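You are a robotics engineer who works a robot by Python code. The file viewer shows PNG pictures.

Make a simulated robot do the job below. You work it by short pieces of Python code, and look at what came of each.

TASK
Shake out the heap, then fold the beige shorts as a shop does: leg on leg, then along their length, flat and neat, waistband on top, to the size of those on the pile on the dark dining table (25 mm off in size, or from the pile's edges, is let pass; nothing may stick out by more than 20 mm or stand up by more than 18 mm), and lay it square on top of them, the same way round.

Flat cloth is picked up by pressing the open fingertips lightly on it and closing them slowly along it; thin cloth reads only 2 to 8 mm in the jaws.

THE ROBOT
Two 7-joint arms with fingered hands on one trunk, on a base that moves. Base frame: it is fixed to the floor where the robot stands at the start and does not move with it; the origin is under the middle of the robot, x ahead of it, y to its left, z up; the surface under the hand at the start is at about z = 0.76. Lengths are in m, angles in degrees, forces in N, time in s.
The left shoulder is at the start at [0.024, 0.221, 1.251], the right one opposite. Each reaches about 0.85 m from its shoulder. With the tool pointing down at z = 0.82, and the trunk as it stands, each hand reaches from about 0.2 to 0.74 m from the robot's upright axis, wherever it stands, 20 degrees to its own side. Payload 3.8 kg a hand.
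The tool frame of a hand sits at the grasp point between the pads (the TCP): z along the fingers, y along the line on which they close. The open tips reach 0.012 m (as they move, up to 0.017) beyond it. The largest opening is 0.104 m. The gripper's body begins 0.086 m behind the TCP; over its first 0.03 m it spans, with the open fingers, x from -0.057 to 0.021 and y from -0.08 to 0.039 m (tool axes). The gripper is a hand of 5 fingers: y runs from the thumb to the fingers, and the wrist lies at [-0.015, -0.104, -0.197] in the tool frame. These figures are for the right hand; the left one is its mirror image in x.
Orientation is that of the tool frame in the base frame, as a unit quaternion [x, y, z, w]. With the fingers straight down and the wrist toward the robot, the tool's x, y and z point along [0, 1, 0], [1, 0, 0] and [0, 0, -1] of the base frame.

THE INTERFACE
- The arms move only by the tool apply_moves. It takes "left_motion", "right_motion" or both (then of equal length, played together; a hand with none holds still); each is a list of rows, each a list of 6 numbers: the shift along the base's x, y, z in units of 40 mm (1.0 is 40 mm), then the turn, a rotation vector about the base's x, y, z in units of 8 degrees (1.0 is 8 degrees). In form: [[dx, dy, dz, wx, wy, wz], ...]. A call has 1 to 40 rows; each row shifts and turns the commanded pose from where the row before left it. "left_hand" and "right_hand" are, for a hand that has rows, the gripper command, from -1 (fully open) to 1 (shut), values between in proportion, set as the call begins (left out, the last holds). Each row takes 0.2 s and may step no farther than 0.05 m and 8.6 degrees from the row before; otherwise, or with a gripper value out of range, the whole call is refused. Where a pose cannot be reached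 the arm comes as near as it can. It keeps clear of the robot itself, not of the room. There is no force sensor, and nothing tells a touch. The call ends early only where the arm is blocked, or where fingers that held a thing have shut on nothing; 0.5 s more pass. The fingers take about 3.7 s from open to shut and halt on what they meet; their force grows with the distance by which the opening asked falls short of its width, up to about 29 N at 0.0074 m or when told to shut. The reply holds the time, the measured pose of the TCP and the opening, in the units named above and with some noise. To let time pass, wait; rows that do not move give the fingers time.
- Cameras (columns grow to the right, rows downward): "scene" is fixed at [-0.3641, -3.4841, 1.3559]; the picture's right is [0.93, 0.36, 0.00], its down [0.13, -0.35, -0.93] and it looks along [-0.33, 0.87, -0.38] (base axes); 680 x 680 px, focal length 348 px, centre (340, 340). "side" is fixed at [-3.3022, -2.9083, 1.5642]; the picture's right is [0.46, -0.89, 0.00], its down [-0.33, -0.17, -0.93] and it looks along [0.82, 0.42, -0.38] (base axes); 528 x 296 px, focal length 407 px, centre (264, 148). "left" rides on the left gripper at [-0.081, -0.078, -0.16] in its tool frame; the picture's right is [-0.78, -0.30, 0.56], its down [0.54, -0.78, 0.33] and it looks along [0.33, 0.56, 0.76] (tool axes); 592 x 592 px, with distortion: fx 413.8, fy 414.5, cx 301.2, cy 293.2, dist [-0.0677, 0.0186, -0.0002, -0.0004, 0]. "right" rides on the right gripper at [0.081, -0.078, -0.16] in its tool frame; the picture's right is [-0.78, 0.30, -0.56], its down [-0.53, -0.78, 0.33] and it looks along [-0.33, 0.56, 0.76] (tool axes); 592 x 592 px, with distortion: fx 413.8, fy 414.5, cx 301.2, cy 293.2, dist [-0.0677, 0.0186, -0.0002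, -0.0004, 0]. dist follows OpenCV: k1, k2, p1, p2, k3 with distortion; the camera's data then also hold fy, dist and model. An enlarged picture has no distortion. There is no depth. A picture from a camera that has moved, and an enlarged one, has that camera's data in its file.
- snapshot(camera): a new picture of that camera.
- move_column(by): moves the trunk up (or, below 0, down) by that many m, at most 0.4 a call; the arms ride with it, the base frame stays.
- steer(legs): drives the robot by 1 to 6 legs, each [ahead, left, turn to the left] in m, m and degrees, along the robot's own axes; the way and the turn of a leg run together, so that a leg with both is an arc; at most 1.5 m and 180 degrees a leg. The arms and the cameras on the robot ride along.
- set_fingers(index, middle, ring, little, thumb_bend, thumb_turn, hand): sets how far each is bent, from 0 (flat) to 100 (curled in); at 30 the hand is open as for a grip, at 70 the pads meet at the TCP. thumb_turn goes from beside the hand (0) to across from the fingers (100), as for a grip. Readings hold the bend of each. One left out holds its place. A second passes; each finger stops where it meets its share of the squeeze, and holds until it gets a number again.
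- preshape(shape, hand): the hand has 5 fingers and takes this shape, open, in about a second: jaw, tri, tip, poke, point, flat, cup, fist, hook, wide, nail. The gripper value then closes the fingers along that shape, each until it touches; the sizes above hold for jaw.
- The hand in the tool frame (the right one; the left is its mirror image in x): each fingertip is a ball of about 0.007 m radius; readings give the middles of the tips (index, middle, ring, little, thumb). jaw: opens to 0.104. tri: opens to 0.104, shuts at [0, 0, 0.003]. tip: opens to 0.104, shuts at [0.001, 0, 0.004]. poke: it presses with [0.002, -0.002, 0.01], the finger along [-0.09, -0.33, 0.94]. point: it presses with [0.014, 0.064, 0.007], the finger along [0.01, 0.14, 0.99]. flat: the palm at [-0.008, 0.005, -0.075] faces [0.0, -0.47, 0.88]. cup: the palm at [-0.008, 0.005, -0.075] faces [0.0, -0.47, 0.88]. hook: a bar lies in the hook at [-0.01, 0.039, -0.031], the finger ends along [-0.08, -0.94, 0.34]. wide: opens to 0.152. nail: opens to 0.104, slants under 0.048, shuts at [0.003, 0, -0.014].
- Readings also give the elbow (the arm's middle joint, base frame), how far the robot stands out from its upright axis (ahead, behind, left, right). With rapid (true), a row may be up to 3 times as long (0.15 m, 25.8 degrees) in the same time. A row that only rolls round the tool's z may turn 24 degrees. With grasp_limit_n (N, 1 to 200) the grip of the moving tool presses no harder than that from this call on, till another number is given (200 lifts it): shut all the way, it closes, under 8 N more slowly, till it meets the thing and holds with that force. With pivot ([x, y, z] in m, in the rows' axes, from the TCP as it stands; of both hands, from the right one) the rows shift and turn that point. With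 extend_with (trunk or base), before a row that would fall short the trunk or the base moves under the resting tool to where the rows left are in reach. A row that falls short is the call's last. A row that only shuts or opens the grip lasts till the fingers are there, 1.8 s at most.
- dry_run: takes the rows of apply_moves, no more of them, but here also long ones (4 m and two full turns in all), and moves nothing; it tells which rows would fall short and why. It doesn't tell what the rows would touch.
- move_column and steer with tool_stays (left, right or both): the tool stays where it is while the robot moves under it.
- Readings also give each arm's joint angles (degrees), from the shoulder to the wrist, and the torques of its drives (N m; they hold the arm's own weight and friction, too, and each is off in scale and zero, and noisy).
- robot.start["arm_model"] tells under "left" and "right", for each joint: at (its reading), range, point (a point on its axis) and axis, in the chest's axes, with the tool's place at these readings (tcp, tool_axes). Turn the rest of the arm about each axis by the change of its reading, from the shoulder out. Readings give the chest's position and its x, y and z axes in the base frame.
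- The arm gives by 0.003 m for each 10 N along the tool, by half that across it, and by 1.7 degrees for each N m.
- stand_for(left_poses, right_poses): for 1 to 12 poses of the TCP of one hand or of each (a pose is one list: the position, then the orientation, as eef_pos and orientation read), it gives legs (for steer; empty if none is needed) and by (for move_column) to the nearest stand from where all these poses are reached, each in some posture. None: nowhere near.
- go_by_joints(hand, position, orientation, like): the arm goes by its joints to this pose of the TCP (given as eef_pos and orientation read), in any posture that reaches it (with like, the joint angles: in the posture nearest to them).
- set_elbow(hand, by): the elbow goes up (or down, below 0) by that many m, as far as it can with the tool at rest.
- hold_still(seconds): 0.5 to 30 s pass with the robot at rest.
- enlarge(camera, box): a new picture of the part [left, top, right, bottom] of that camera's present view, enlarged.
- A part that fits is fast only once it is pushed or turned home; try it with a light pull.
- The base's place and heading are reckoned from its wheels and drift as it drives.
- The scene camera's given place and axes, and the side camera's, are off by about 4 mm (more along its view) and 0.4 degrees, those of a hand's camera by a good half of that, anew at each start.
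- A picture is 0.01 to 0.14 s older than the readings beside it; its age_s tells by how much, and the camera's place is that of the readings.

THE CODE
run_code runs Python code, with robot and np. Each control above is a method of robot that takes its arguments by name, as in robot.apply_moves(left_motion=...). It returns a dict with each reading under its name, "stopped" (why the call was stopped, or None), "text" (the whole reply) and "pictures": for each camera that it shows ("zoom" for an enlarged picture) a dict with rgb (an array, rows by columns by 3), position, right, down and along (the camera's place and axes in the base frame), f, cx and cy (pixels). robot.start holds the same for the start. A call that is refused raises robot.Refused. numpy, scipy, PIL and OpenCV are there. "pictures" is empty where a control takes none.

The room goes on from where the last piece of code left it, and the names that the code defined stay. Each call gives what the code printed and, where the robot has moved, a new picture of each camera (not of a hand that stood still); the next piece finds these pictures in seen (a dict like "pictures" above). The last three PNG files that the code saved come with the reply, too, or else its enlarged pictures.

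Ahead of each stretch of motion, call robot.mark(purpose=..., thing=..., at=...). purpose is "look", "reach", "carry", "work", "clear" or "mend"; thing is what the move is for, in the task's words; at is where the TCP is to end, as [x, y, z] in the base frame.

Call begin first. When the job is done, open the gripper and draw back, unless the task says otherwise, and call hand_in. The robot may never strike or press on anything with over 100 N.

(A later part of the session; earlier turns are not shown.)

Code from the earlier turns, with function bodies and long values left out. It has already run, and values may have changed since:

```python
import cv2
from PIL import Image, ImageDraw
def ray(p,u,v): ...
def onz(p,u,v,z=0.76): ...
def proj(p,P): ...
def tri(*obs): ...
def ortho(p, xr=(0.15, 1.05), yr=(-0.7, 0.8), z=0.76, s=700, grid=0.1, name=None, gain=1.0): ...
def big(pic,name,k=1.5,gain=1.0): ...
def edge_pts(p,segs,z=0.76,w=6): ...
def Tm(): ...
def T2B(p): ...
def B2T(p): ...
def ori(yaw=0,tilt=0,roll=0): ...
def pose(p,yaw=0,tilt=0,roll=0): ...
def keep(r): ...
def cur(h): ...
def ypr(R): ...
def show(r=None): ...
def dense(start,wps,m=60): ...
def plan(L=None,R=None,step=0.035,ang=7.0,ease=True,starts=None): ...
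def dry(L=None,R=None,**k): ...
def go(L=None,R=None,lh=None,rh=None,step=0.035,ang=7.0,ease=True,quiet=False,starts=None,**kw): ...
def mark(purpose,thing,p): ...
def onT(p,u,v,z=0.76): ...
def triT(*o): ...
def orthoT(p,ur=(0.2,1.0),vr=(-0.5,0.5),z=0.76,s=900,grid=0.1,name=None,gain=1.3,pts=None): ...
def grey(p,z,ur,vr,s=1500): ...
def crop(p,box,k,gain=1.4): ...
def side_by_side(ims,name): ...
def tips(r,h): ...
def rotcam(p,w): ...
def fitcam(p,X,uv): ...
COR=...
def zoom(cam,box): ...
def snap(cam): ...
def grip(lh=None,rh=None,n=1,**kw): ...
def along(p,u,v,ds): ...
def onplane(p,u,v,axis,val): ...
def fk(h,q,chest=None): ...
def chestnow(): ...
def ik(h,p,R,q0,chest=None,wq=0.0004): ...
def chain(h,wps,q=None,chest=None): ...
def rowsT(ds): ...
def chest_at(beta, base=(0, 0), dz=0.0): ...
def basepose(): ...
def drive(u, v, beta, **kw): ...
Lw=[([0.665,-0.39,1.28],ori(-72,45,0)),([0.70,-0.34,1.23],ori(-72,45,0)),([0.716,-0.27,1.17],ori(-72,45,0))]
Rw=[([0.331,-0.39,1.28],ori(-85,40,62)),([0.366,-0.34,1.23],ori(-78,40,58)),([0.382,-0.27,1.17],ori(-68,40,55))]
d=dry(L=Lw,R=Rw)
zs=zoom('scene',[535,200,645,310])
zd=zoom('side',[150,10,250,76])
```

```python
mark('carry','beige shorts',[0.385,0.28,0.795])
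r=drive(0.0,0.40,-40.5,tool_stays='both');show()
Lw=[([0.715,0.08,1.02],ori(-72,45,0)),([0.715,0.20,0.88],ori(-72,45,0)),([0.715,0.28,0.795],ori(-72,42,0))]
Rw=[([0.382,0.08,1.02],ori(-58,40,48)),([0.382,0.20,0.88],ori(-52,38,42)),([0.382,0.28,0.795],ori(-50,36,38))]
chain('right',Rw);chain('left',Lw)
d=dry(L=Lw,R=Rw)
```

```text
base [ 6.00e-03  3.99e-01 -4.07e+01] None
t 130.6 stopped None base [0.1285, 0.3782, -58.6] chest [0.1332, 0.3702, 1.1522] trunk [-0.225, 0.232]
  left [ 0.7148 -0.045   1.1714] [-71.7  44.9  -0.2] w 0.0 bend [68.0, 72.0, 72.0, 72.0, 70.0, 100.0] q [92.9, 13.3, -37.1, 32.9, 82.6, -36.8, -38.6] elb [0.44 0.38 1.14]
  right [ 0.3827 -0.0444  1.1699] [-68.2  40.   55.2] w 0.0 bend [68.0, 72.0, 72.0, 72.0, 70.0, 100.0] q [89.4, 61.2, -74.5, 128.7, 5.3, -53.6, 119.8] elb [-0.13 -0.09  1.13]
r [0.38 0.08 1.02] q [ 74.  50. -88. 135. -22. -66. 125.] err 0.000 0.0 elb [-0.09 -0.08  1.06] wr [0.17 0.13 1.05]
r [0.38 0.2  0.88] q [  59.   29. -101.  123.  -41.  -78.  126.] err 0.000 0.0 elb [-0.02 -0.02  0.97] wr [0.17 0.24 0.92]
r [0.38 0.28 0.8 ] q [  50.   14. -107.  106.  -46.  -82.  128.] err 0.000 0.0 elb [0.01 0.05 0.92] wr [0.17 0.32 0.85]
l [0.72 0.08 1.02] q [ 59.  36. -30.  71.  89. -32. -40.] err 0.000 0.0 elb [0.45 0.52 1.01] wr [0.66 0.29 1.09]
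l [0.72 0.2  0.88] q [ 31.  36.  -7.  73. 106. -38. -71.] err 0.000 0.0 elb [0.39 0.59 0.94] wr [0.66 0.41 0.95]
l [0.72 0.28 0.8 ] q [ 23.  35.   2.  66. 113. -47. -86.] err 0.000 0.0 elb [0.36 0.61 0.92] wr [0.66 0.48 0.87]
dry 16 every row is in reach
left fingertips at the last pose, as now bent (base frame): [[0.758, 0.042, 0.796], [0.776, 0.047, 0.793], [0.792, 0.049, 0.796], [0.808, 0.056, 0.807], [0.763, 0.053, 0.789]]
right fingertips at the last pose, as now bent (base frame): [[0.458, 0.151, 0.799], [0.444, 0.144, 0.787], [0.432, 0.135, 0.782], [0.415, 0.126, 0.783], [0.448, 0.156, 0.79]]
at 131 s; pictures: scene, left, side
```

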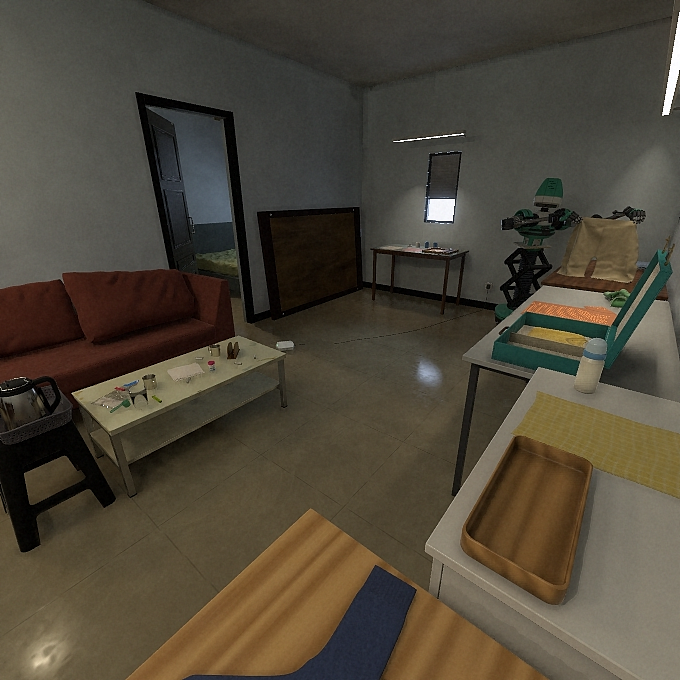

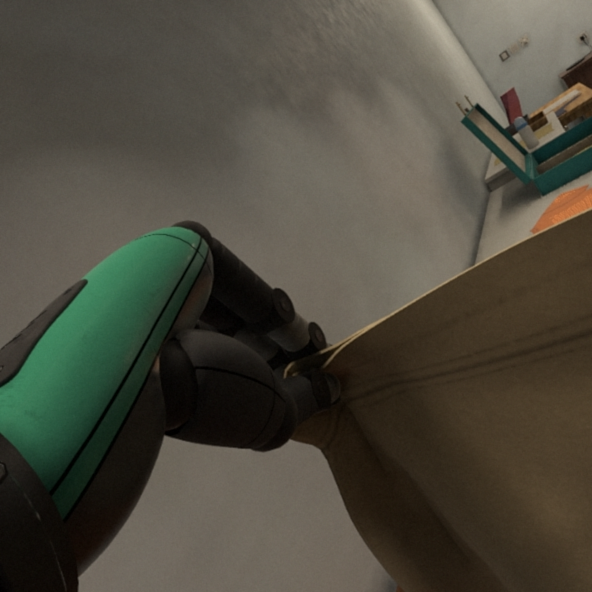

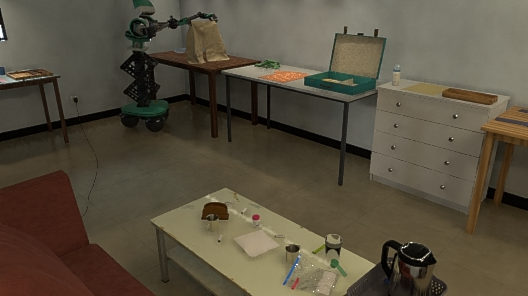

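```python
Lw=[([0.715,0.10,1.02],ori(-72,45,0)),([0.715,0.215,0.88],ori(-72,45,0)),([0.715,0.28,0.80],ori(-72,42,0))]
Rw=[([0.382,0.10,1.02],ori(-58,40,48)),([0.382,0.215,0.88],ori(-52,38,42)),([0.382,0.28,0.80],ori(-50,36,38))]
r=go(L=Lw,R=Rw,step=0.025)
zs=zoom('scene',[545,235,655,305]);big(zs,'o1.png',1.3,1.6)
zd=zoom('side',[150,30,250,86]);big(zd,'o2.png',1.8,1.6)
```

```text
t 136.2 stopped None base [0.1285, 0.3781, -58.6] chest [0.133, 0.3702, 1.1521] trunk [-0.225, 0.232]
  left [0.715  0.2799 0.8008] [-72.   42.6  -0.1] w 0.0 bend [68.0, 72.0, 72.0, 72.0, 70.0, 100.0] q [22.1, 38.3, -1.6, 66.6, 118.2, -44.4, -87.1] elb [0.37 0.62 0.93]
  right [0.3822 0.2799 0.7996] [-50.   35.9  38.2] w 0.0 bend [68.0, 72.0, 72.0, 72.0, 70.0, 100.0] q [51.0, 13.9, -107.6, 107.2, -44.9, -83.3, 128.0] elb [0.02 0.04 0.93]
at 136 s; pictures: scene, right, left, side, o1.png, o2.png
```

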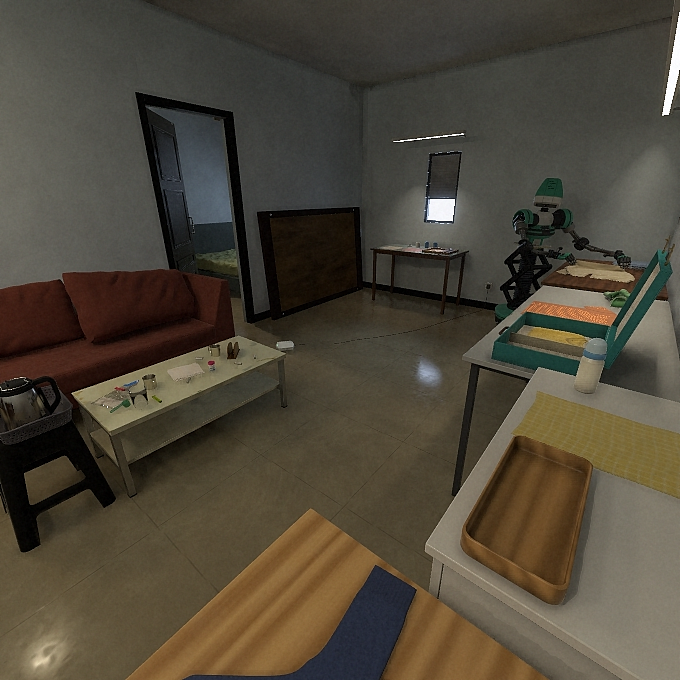

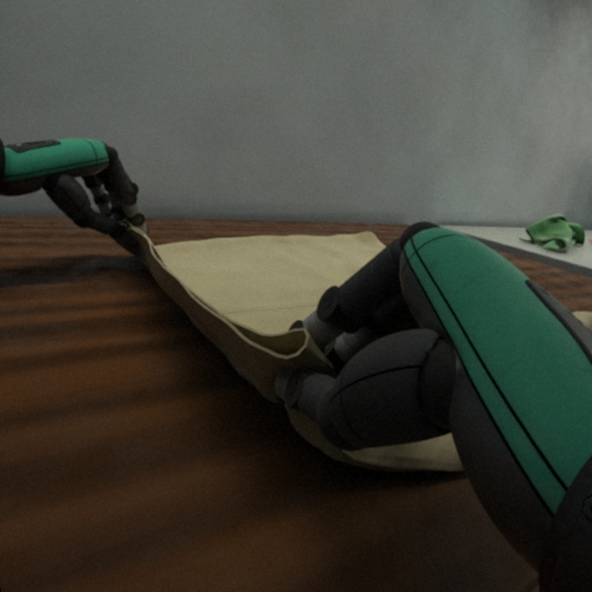

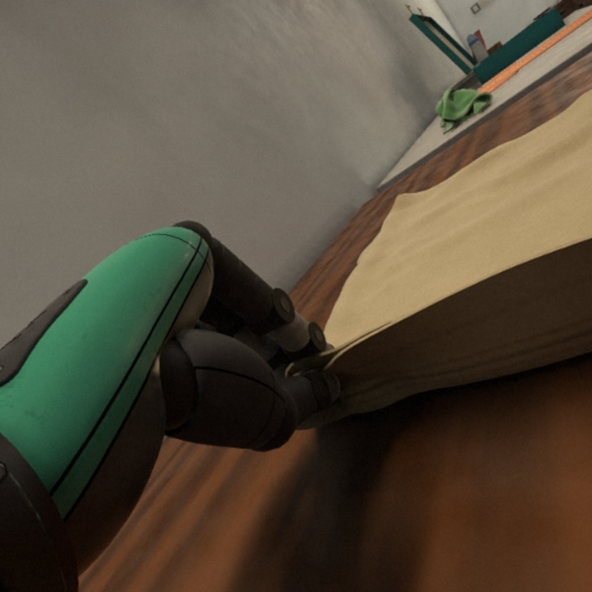

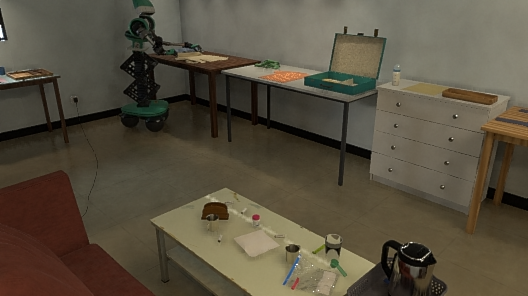

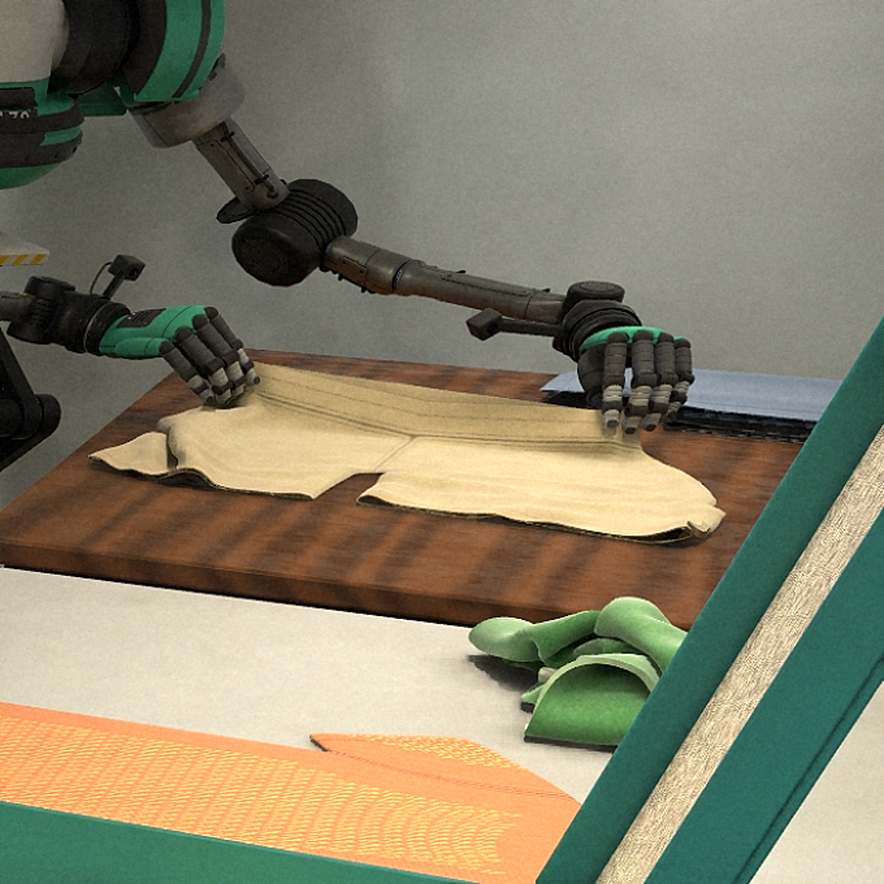

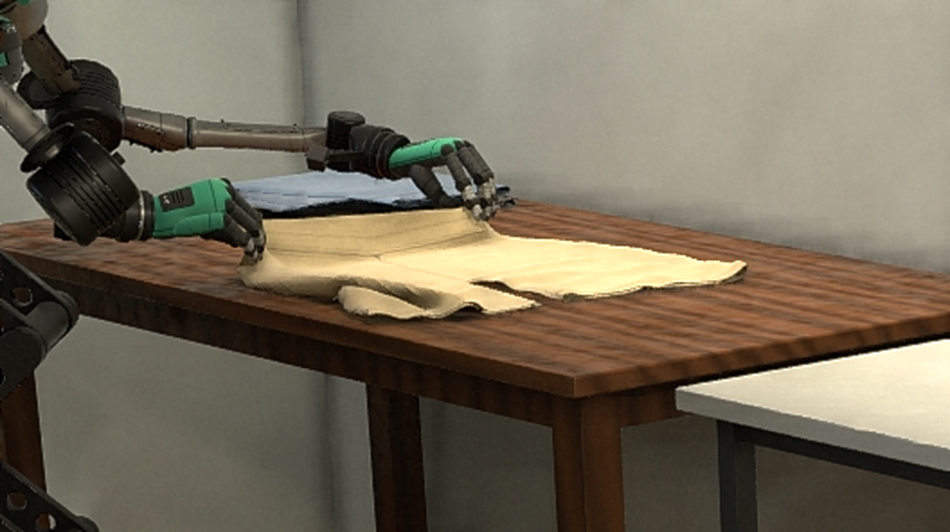

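```python
L1=[([0.716,0.305,0.787],ori(-72,45,0))];R1=[([0.381,0.305,0.789],ori(-52,40,36))]
L2=[([0.712,0.365,0.80],ori(-72,42,0)),([0.69,0.37,0.90],ori(-65,30,0))]
R2=[([0.362,0.36,0.803],ori(-50,38,36)),([0.38,0.35,0.88],ori(-40,30,36))]
d=dry(L=L1+L2,R=R1+R2)
if 'every row' in d['text']:
    r=go(L=L1,R=R1,step=0.015)
    mark('clear','beige shorts',R2[-1][0])
    r=grip(lh=0.45,rh=0.45,n=2);show()
    r=go(L=L2,R=R2,step=0.025)
    zs=zoom('scene',[545,235,655,305]);big(zs,'o1.png',1.2,1.6)
```

```text
dry 7 every row is in reach
left fingertips at the last pose, as now bent (base frame): [[0.763, 0.134, 0.899], [0.78, 0.142, 0.897], [0.796, 0.145, 0.901], [0.811, 0.152, 0.913], [0.766, 0.147, 0.894]]
right fingertips at the last pose, as now bent (base frame): [[0.478, 0.22, 0.883], [0.464, 0.211, 0.871], [0.454, 0.201, 0.866], [0.438, 0.19, 0.868], [0.467, 0.224, 0.876]]
t 137.3 stopped None base [0.1284, 0.3781, -58.6] chest [0.1327, 0.3699, 1.1521] trunk [-0.225, 0.232]
  left [0.7154 0.3041 0.7867] [-72.2  44.4   0.1] w 0.0 bend [68.0, 72.0, 72.0, 72.0, 70.0, 100.0] q [20.4, 36.9, 2.8, 62.9, 121.3, -49.0, -93.5] elb [0.36 0.62 0.92]
  right [0.3809 0.3043 0.7888] [-51.8  39.9  35.8] w 0.0 bend [68.0, 72.0, 72.0, 72.0, 70.0, 100.0] q [47.0, 7.1, -109.0, 100.3, -49.1, -89.2, 125.6] elb [0.03 0.08 0.91]
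t 139.4 stopped None base [0.1285, 0.3781, -58.6] chest [0.133, 0.3704, 1.1521] trunk [-0.225, 0.232]
  left [0.7148 0.3065 0.7873] [-72.   44.4   0.1] w 0.0307 bend [59.0, 59.0, 59.0, 59.0, 58.0, 100.0] q [19.8, 37.1, 3.0, 63.5, 121.3, -48.9, -93.3] elb [0.36 0.62 0.93]
  right [0.3794 0.307  0.7891] [-51.8  40.1  35.7] w 0.0283 bend [59.0, 59.0, 60.0, 59.0, 59.0, 100.0] q [46.7, 6.9, -109.1, 100.3, -49.3, -89.5, 125.3] elb [0.03 0.08 0.91]
t 141.5 stopped None base [0.1284, 0.3781, -58.6] chest [0.1329, 0.3704, 1.1524] trunk [-0.225, 0.232]
  left [0.69   0.369  0.9002] [-65.1  30.3   0. ] w 0.0309 bend [59.0, 59.0, 59.0, 59.0, 58.0, 100.0] q [-9.9, 68.4, 14.1, 97.1, 114.8, -30.3, -51.0] elb [0.36 0.75 1.04]
  right [0.3795 0.3503 0.8801] [-40.1  30.1  36.3] w 0.0283 bend [59.0, 59.0, 60.0, 59.0, 59.0, 100.0] q [52.9, 8.7, -100.5, 119.1, -31.3, -83.9, 112.1] elb [0.04 0.06 0.93]
at 141 s; pictures: scene, right, left, side, o1.png
```

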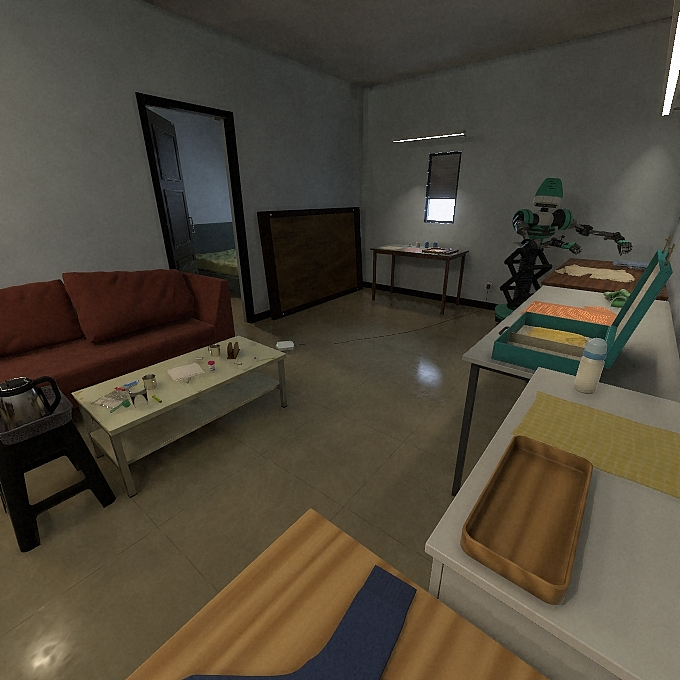

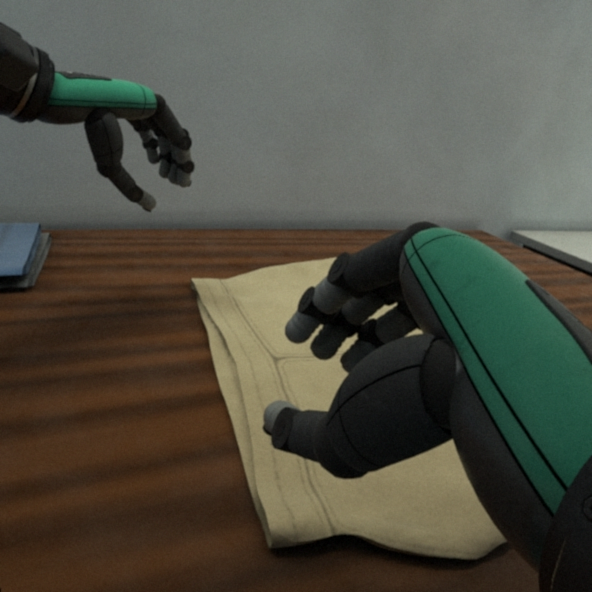

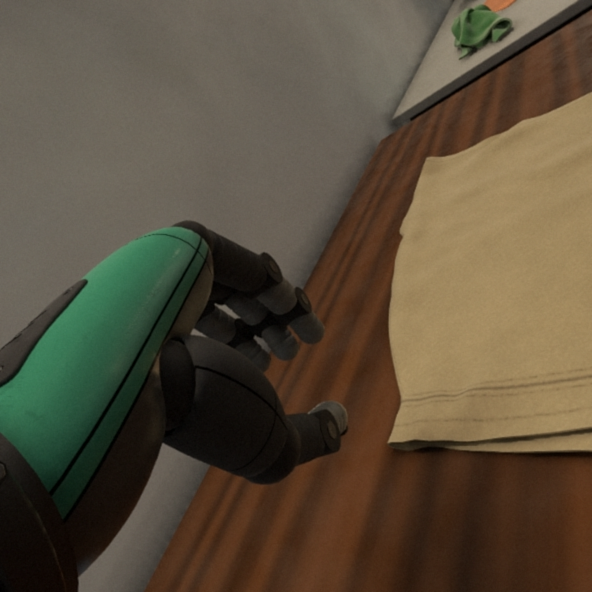

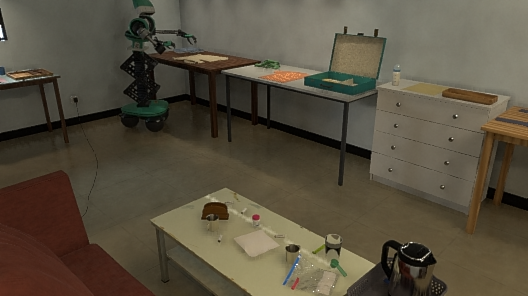

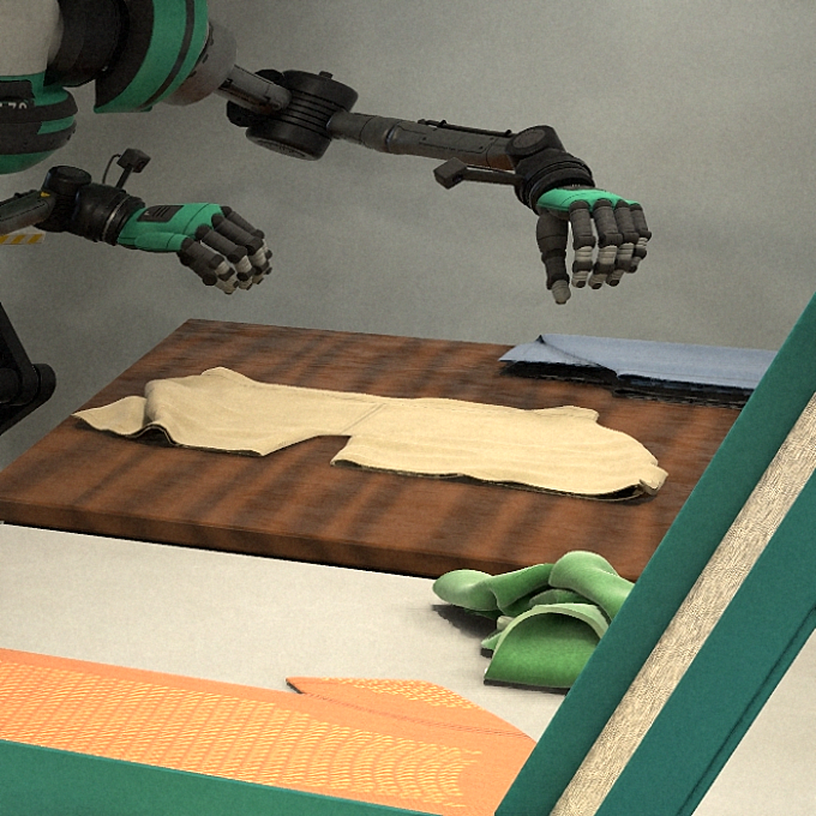

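```python
def rel(p):
    u0,v0,b=basepose();b=np.radians(b);return [u0+p[0]*np.cos(b)-p[1]*np.sin(b),v0+p[0]*np.sin(b)+p[1]*np.cos(b),p[2]]
b=basepose()[2]
Lw=[(rel([0.56,0.30,1.05]),ori(b-5,0,0))];Rw=[(rel([0.44,-0.2,1.04]),ori(b+5,5,10))]
chain('left',Lw);chain('right',Rw)
d=dry(L=Lw,R=Rw)
if 'every row' in d['text']:
    mark('reach','beige shorts',[0.32,-0.17,0.8])
    r=go(L=Lw,R=Rw,lh=-0.6,rh=-0.6)
    P3={k:snap(k) for k in('left','right')}
    r=drive(0.0,0.40,0);show()
    P4={k:snap(k) for k in('left','right')}
    orthoT(P4['left'],(0.55,1.02),(0.38,0.92),z=0.788,s=1700,name='o1.png',grid=0.05,gain=1.5)
```

```text
l [0.63 0.26 1.05] q [-16. 132.  20. 103. 109. -39.  29.] err 0.000 0.0 elb [0.4  0.62 1.32] wr [0.56 0.35 1.25]
r [ 0.21 -0.04  1.04] q [ 83.  81. -59. 136.  73. -69.  56.] err 0.000 0.0 elb [-0.23 -0.06  1.14] wr [ 0.08 -0.01  1.22]
dry 14 right hand would fall short: row 6, 7, 8, 9, 10, 11, 12, 13, 14 (row 6: joint 4 at its end (1 is at the shoulder); short by 0.029 m and 2.0 degrees; another posture of the arm reaches the last pose; with extend_with the robot looks for a place from which the rows are in reach)
left fingertips at the last pose, as now bent (base frame): [[0.68, 0.034, 1.046], [0.695, 0.043, 1.046], [0.71, 0.05, 1.05], [0.724, 0.054, 1.062], [0.666, 0.077, 1.047]]
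right fingertips at the last pose, as now bent (base frame): [[0.205, -0.115, 1.039], [0.192, -0.126, 1.037], [0.178, -0.136, 1.038], [0.165, -0.147, 1.048], [0.174, -0.084, 1.036]]
at 141 s; pictures: scene, side
```

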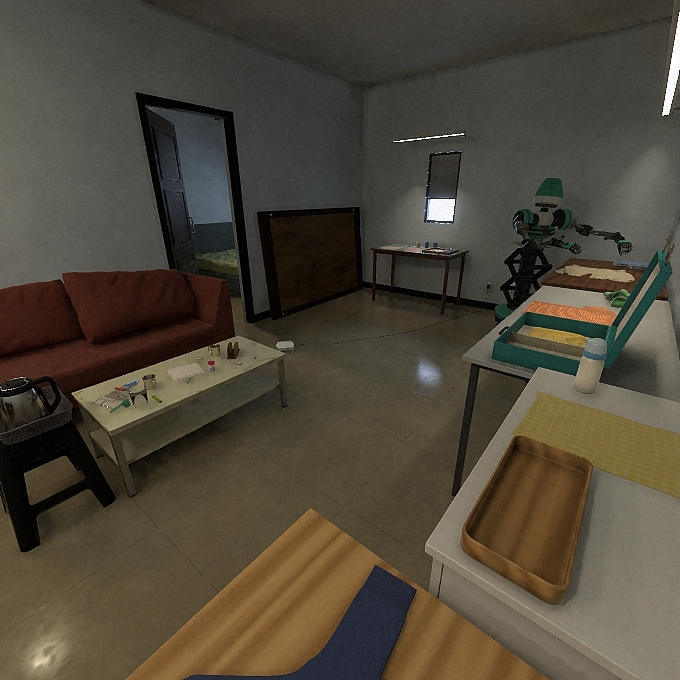

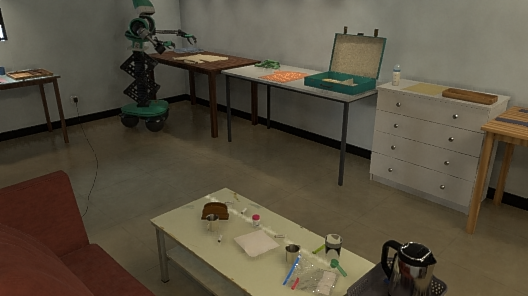

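```python
Lw=[(rel([0.55,0.36,0.98]),ori(b-15,15,0)),(rel([0.56,0.30,1.05]),ori(b-5,0,0))]
Rw=[(rel([0.47,0.06,0.95]),ori(b+10,20,22)),(rel([0.50,-0.2,1.04]),ori(b+10,5,10))]
d=dry(L=Lw,R=Rw)
if 'every row' in d['text']:
    mark('reach','beige shorts',[0.32,-0.17,0.8])
    r=go(L=Lw,R=Rw,lh=-0.6,rh=-0.6)
    P3={k:snap(k) for k in('left','right')}
    r=drive(0.0,0.40,0);show()
    P4={k:snap(k) for k in('left','right')}
    orthoT(P4['left'],(0.55,1.02),(0.38,0.92),z=0.788,s=1700,name='o1.png',grid=0.05,gain=1.5)
```

```text
dry 16 every row is in reach
left fingertips at the last pose, as now bent (base frame): [[0.68, 0.035, 1.046], [0.695, 0.043, 1.046], [0.709, 0.051, 1.05], [0.724, 0.054, 1.062], [0.665, 0.078, 1.047]]
right fingertips at the last pose, as now bent (base frame): [[0.238, -0.165, 1.039], [0.226, -0.177, 1.037], [0.212, -0.187, 1.038], [0.2, -0.2, 1.048], [0.204, -0.136, 1.036]]
t 145.3 stopped None base [0.1285, 0.3781, -58.6] chest [0.1332, 0.3703, 1.1521] trunk [-0.225, 0.232]
  left [0.6252 0.2618 1.0489] [-45.8  -0.2   0.1] w 0.0827 bend [38.0, 38.0, 38.0, 39.0, 38.0, 98.0] q [-24.0, 122.2, 34.6, 103.0, 97.1, -49.7, 32.1] elb [0.43 0.64 1.28]
  right [ 0.2554 -0.0786  1.0407] [-30.5   4.9   9.9] w 0.0853 bend [38.0, 38.0, 38.0, 38.0, 37.0, 98.0] q [89.3, 72.8, -66.6, 122.1, 75.4, -66.0, 44.3] elb [-0.19 -0.08  1.14]
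base [-0.005  0.4   -0.3  ] None
t 147.9 stopped None base [0.1178, 0.3821, -18.2] chest [0.132, 0.3788, 1.152] trunk [-0.225, 0.232]
  left [0.5613 0.6969 1.0492] [-5.5 -0.2 -0. ] w 0.0827 bend [38.0, 38.0, 38.0, 39.0, 38.0, 98.0] q [-24.0, 122.1, 34.5, 103.0, 97.1, -49.6, 32.1] elb [0.16 0.86 1.28]
  right [0.4991 0.1982 1.0404] [9.7 4.9 9.9] w 0.0853 bend [38.0, 38.0, 38.0, 38.0, 37.0, 98.0] q [89.2, 72.7, -66.7, 122.2, 75.3, -66.0, 44.4] elb [ 0.16 -0.09  1.14]
at 148 s; pictures: scene, right, left, side, o1.png
```

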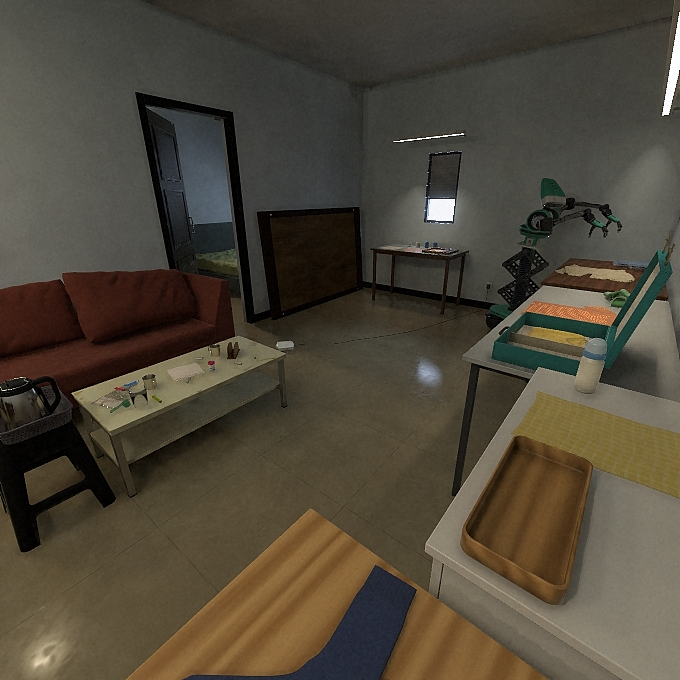

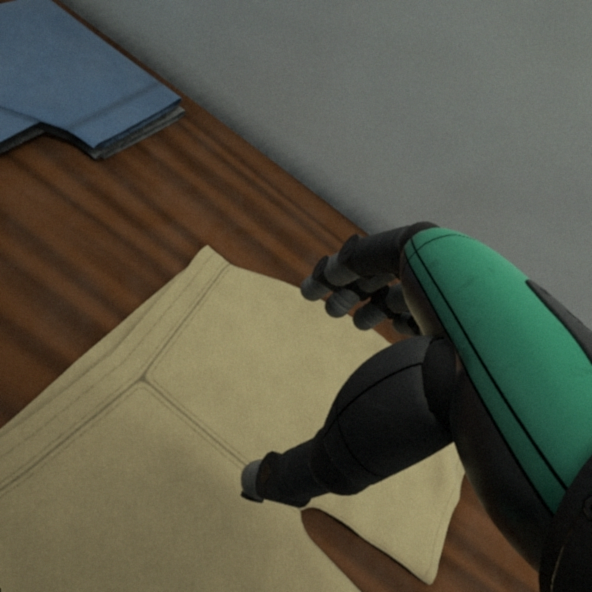

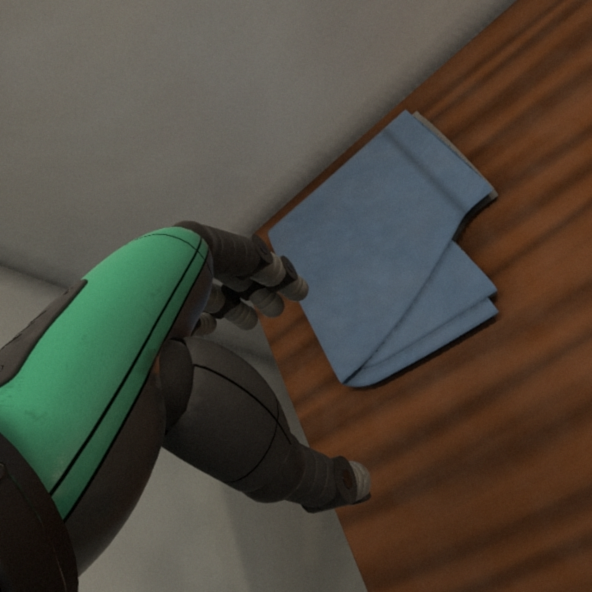

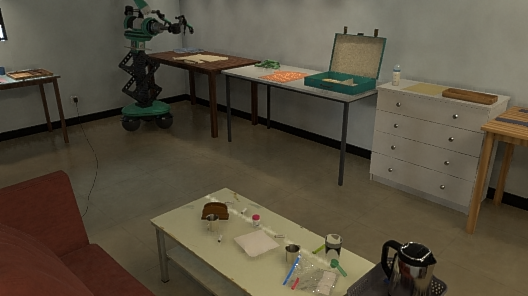

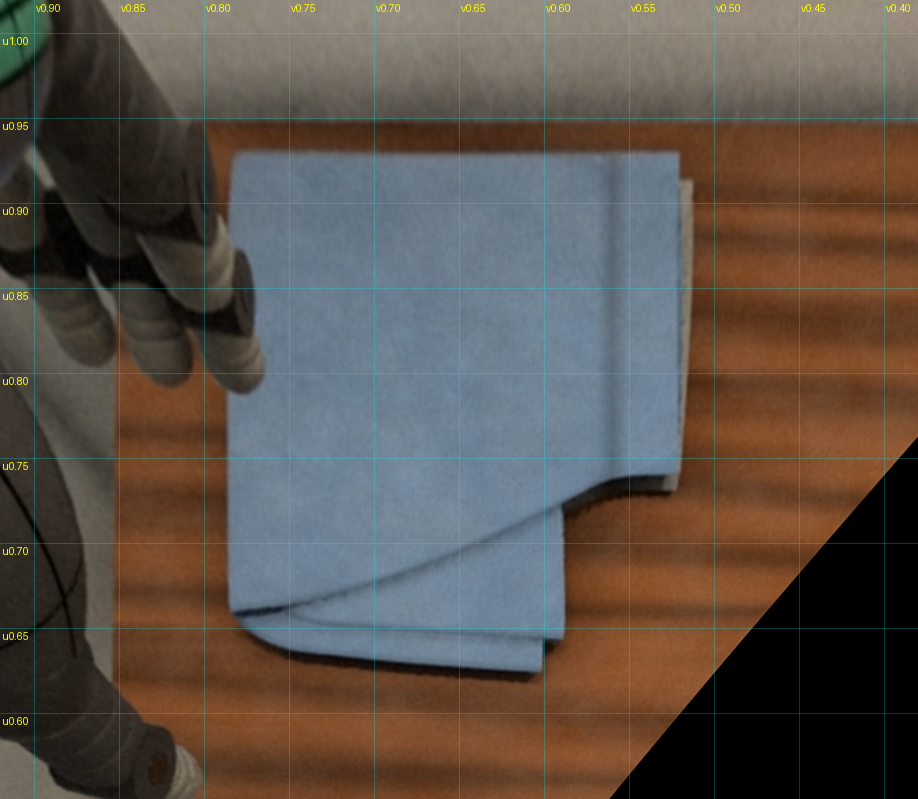

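```python
zpl=zoom('left',[250,100,540,400]);zpr=zoom('right',[0,0,200,200])
side_by_side([crop(zpl,(0,0,592,592),1,1.7),crop(zpr,(0,0,592,592),1,1.7)],'o1.png')
def mosaic(ps,ur,vr,z=0.763,s=1200,name='o2.png',grid=0.1,gain=1.4,pts=None):
    out=None
    for p in ps:
        im=np.array(orthoT(p,ur,vr,z=z,s=s,grid=0,gain=gain)).astype(float)
        q=dict(p);m=np.ones(p['rgb'].shape,np.uint8)*255
        if p.get('dist') is not None:
            poly=np.array([[592,290],[440,212],[395,215],[335,232],[290,270],[285,340],[250,420],[225,490],[235,540],[420,500],[520,592],[592,592]])
            cam=B2T(p['position']);isleft=p.get('side')=='left'
            if isleft: poly[:,0]=600-poly[:,0]
            cv2.fillPoly(m,[poly.astype(np.int32)],(0,0,0))
        q['rgb']=m;w=np.array(orthoT(q,ur,vr,z=z,s=s,grid=0,gain=1))[...,0]>250
        if out is None: out=np.zeros_like(im);done=np.zeros(w.shape,bool)
        sel=w&~done;out[sel]=im[sel];done|=w
    im=Image.fromarray(out.astype(np.uint8));d=ImageDraw.Draw(im,'RGBA');H,W=out.shape[:2]
    for x in np.arange(np.ceil(ur[0]/grid-1e-6)*grid,ur[1],grid):
        r_=(ur[1]-x)*s;d.line([(0,r_),(W,r_)],fill=(0,255,255,60));d.text((2,r_+1),'u%.2f'%x,fill=(255,255,0,255))
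    for y in np.arange(np.ceil(vr[0]/grid-1e-6)*grid,vr[1],grid):
        c_=(vr[1]-y)*s;d.line([(c_,0),(c_,H)],fill=(0,255,255,60));d.text((c_+2,2),'v%.2f'%y,fill=(255,255,0,255))
    for q in (pts or []):
        r_=(ur[1]-q[0])*s;c_=(vr[1]-q[1])*s;d.ellipse([c_-3,r_-3,c_+3,r_+3],outline=(255,0,0,255))
    im.save(name);return im
for P in(P3,P4):
    for k in P:P[k]['side']=k
def snap(cam):
    p=robot.snapshot(camera=cam)['pictures'][cam];p['side']=cam
    return rotcam(p,COR[cam]) if cam in COR else p
mosaic([P4['right'],P3['left'],P3['right']],(0.2,0.98),(-0.35,0.45))
```

```text
at 148 s; pictures: o1.png, o2.png
```

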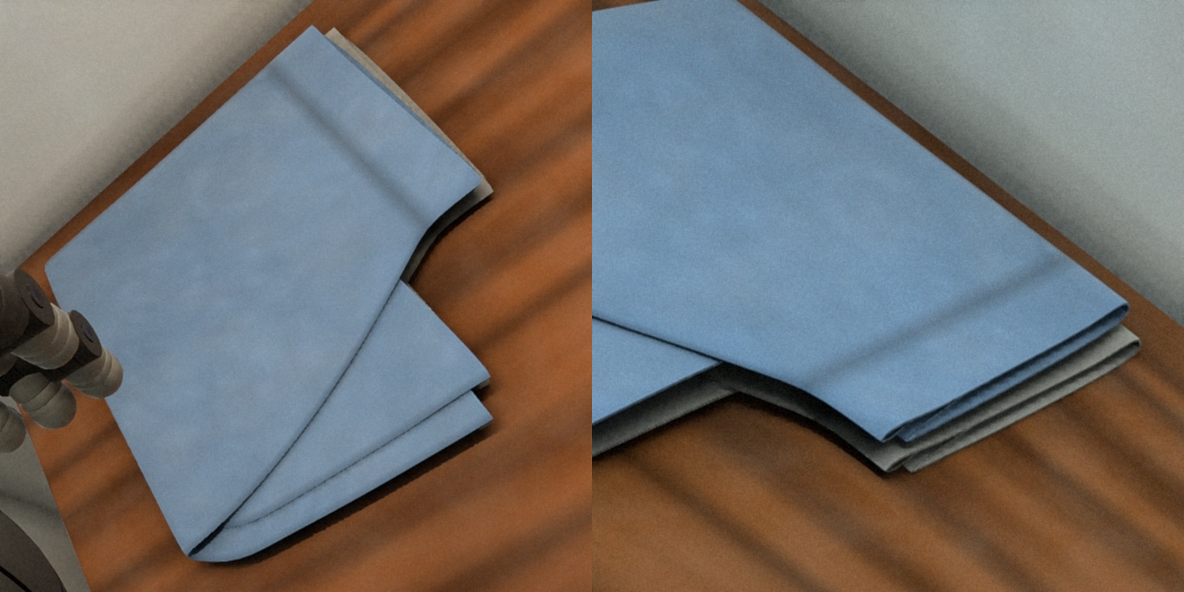

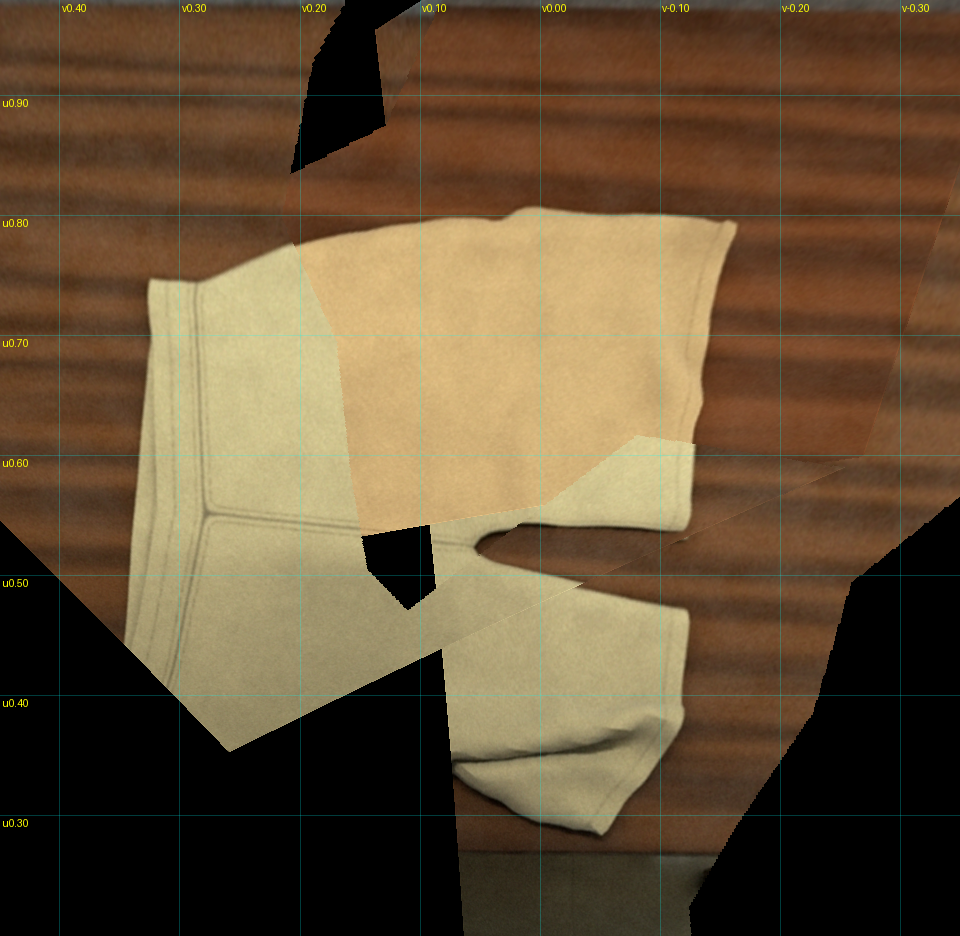

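```python
print('wb far',triT((zpl,313,26),(zpr,1127-592,305)),'wb near',triT((zpl,479,182),(zpr,882-592,441)))
print('grey far',triT((zpl,333,28),(zpr,1139-592,342)))
for nm,uv,z in[('fold far',(45,265),.788),('fold near',(188,556),.788),('hem1',(490,378),.782),('hem2',(492,420),.778)]:print(nm,onT(zpl,*uv,z).round(4))
print('table FL',onT(P4['left'],252,235).round(4),'far edge',onT(P4['left'],510,8).round(4),'left edge',onT(P4['left'],368,590).round(4))
mark('reach','beige shorts',[0.30,-0.05,0.78])
r=drive(-0.09,0.10,0)
Lw=[([0.30,0.27,0.98],ori(-25,-5,0))];Rw=[([0.26,-0.12,0.97],ori(25,-5,0))]
chain('left',Lw);chain('right',Rw)
d=dry(L=Lw,R=Rw)
if 'every row' in d['text']:
    r=go(L=Lw,R=Rw,lh=-0.1,rh=-0.1)
    P5={k:snap(k) for k in('left','right')}
    mosaic([P5['left'],P5['right']],(0.2,0.8),(-0.3,0.45),name='o1.png',s=1400,grid=0.05)
```

```text
wb far (array([0.9463, 0.5164, 0.773 ]), [0.002, 0.002]) wb near (array([0.7555, 0.519 , 0.7715]), [0.0031, 0.0031])
grey far (array([0.9481, 0.5044, 0.7559]), [0.0015, 0.0015])
fold far [0.9281 0.7807 0.788 ]
fold near [0.6583 0.7831 0.788 ]
hem1 [0.6452 0.5891 0.782 ]
hem2 [0.6275 0.6019 0.778 ]
table FL [0.9787 0.819  0.76  ] far edge [0.974  0.3223 0.76  ] left edge [0.4689 0.8697 0.76  ]
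base [-0.08   0.103 -0.4  ] None
l [0.3  0.27 0.98] q [-17. 113.  32. 142.  84. -53.  46.] err 0.000 0.0 elb [0.05 0.59 1.25] wr [0.23 0.32 1.19]
r [ 0.26 -0.12  0.97] q [ 85.  92. -69. 142.  86. -67.  26.] err 0.014 4.4 elb [-0.02 -0.41  1.15] wr [ 0.22 -0.18  1.18]
dry 8 right hand would fall short: row 7, 8 (row 7: joint 4 at its end (1 is at the shoulder); short by 0.017 m and 2.0 degrees; the last pose is in reach with the trunk moved by 0.1 m; with extend_with the robot looks for a place from which the rows are in reach)
left fingertips at the last pose, as now bent (base frame): [[0.399, 0.126, 0.973], [0.41, 0.139, 0.973], [0.422, 0.15, 0.976], [0.434, 0.161, 0.992], [0.331, 0.198, 0.983]]
right fingertips at the last pose, as now bent (base frame): [[0.256, -0.182, 0.962], [0.259, -0.2, 0.962], [0.261, -0.217, 0.966], [0.265, -0.231, 0.981], [0.16, -0.201, 0.972]]
at 151 s; pictures: scene, right, left, side
```

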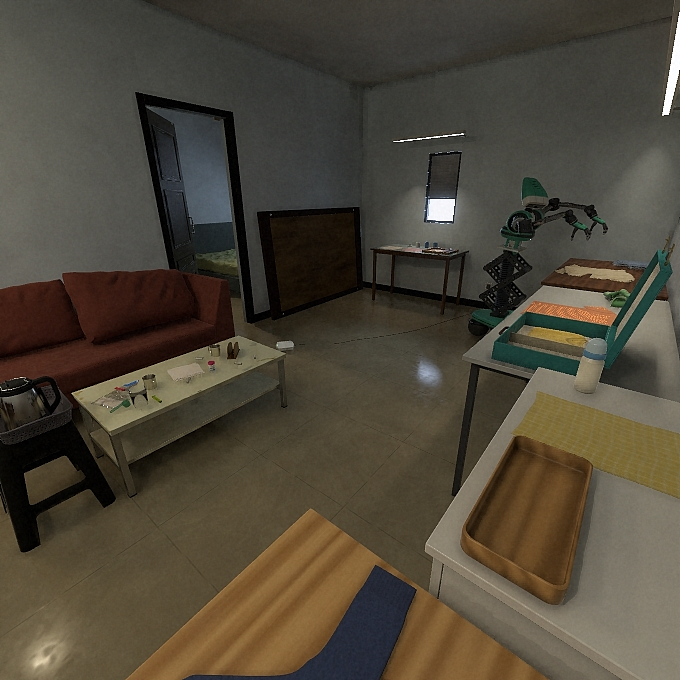

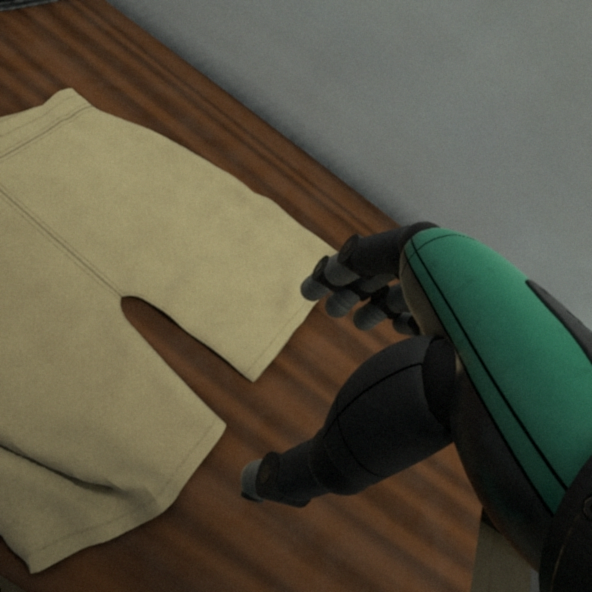

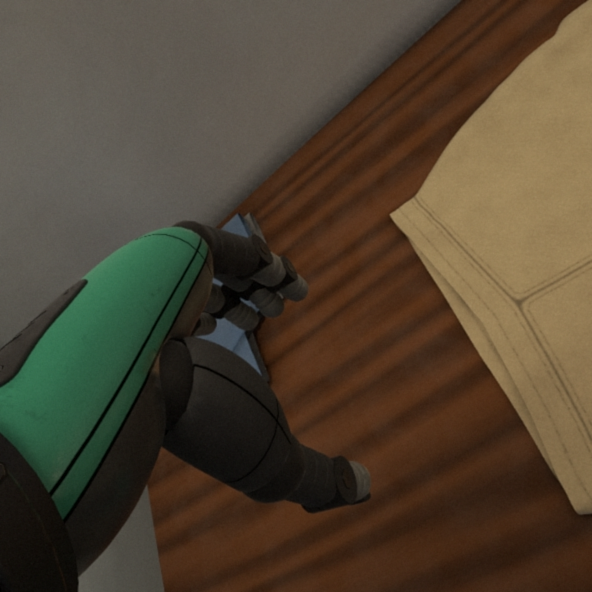

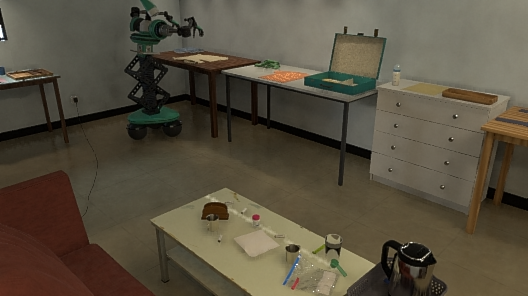

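```python
P5={k:snap(k) for k in('left','right')}
Lw=[([0.33,0.27,0.95],ori(-30,-5,0))];Rw=[([0.29,-0.09,0.91],ori(25,0,0))]
d=dry(L=Lw,R=Rw)
if 'every row' in d['text']:
    r=go(L=Lw,R=Rw,lh=-0.1,rh=-0.1)
    P6={k:snap(k) for k in('left','right')}
    mosaic([P6['left'],P6['right'],P5['right'],P5['left']],(0.2,0.85),(-0.25,0.45),name='o1.png',s=1400,grid=0.05)
```

```text
dry 8 right hand would fall short: row 7, 8 (row 7: joint 4 at its end (1 is at the shoulder); short by 0.005 m and 0.0 degrees; the last pose is in reach with the trunk moved by 0.05 m; with extend_with the robot looks for a place from which the rows are in reach)
left fingertips at the last pose, as now bent (base frame): [[0.424, 0.115, 0.943], [0.437, 0.126, 0.943], [0.449, 0.137, 0.946], [0.462, 0.146, 0.962], [0.362, 0.192, 0.953]]
right fingertips at the last pose, as now bent (base frame): [[0.294, -0.163, 0.906], [0.297, -0.181, 0.906], [0.299, -0.198, 0.91], [0.302, -0.212, 0.925], [0.198, -0.182, 0.907]]
at 151 s; pictures: scene, side
```

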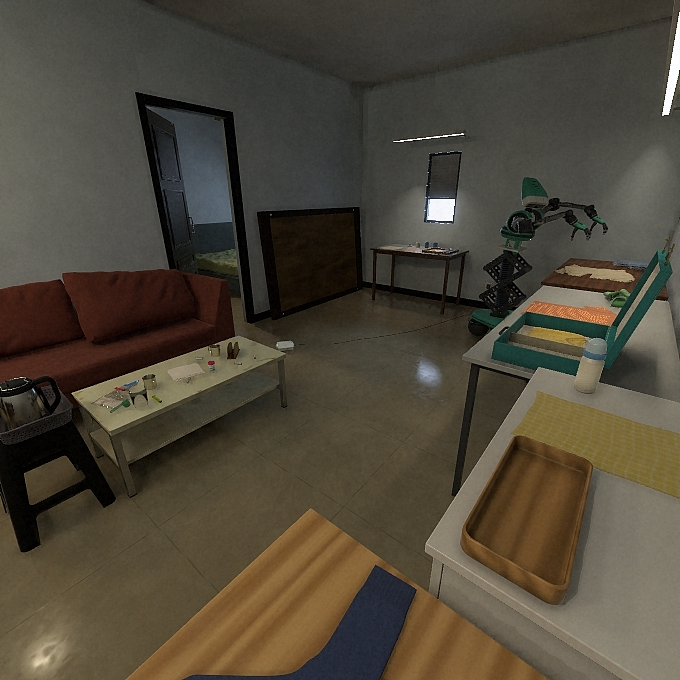

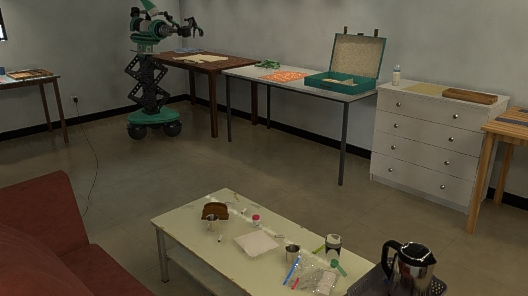

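```python
Lw=[([0.33,0.27,0.95],ori(-30,-5,0))];Rw=[([0.305,-0.08,0.85],ori(25,0,0))]
d=dry(L=Lw,R=Rw)
if 'every row' in d['text']:
    r=go(L=Lw,R=Rw,lh=-0.1,rh=-0.1)
    P6={k:snap(k) for k in('left','right')}
    mosaic([P6['left'],P6['right'],P5['right'],P5['left']],(0.2,0.85),(-0.25,0.45),name='o1.png',s=1400,grid=0.05)
```

```text
dry 8 every row is in reach
left fingertips at the last pose, as now bent (base frame): [[0.424, 0.115, 0.943], [0.437, 0.126, 0.943], [0.449, 0.137, 0.946], [0.462, 0.146, 0.962], [0.362, 0.192, 0.953]]
right fingertips at the last pose, as now bent (base frame): [[0.311, -0.158, 0.847], [0.315, -0.176, 0.847], [0.317, -0.193, 0.85], [0.32, -0.207, 0.865], [0.215, -0.177, 0.848]]
t 152.6 stopped None base [-0.0446, 0.1231, -18.3] chest [-0.0368, 0.1208, 1.1521] trunk [-0.225, 0.232]
  left [0.3292 0.2687 0.9514] [-29.7  -5.    0.2] w 0.0569 bend [48.0, 48.0, 48.0, 48.0, 49.0, 100.0] q [-23.2, 118.9, 29.9, 135.4, 82.4, -43.1, 41.1] elb [0.07 0.57 1.26]
  right [ 0.3046 -0.0816  0.8502] [25.1  0.1  0.1] w 0.0571 bend [48.0, 48.0, 48.0, 48.0, 48.0, 100.0] q [66.8, 81.4, -80.1, 140.0, 44.9, -51.1, 45.5] elb [ 0.03 -0.4   1.11]
at 153 s; pictures: scene, right, left, side, o1.png
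```

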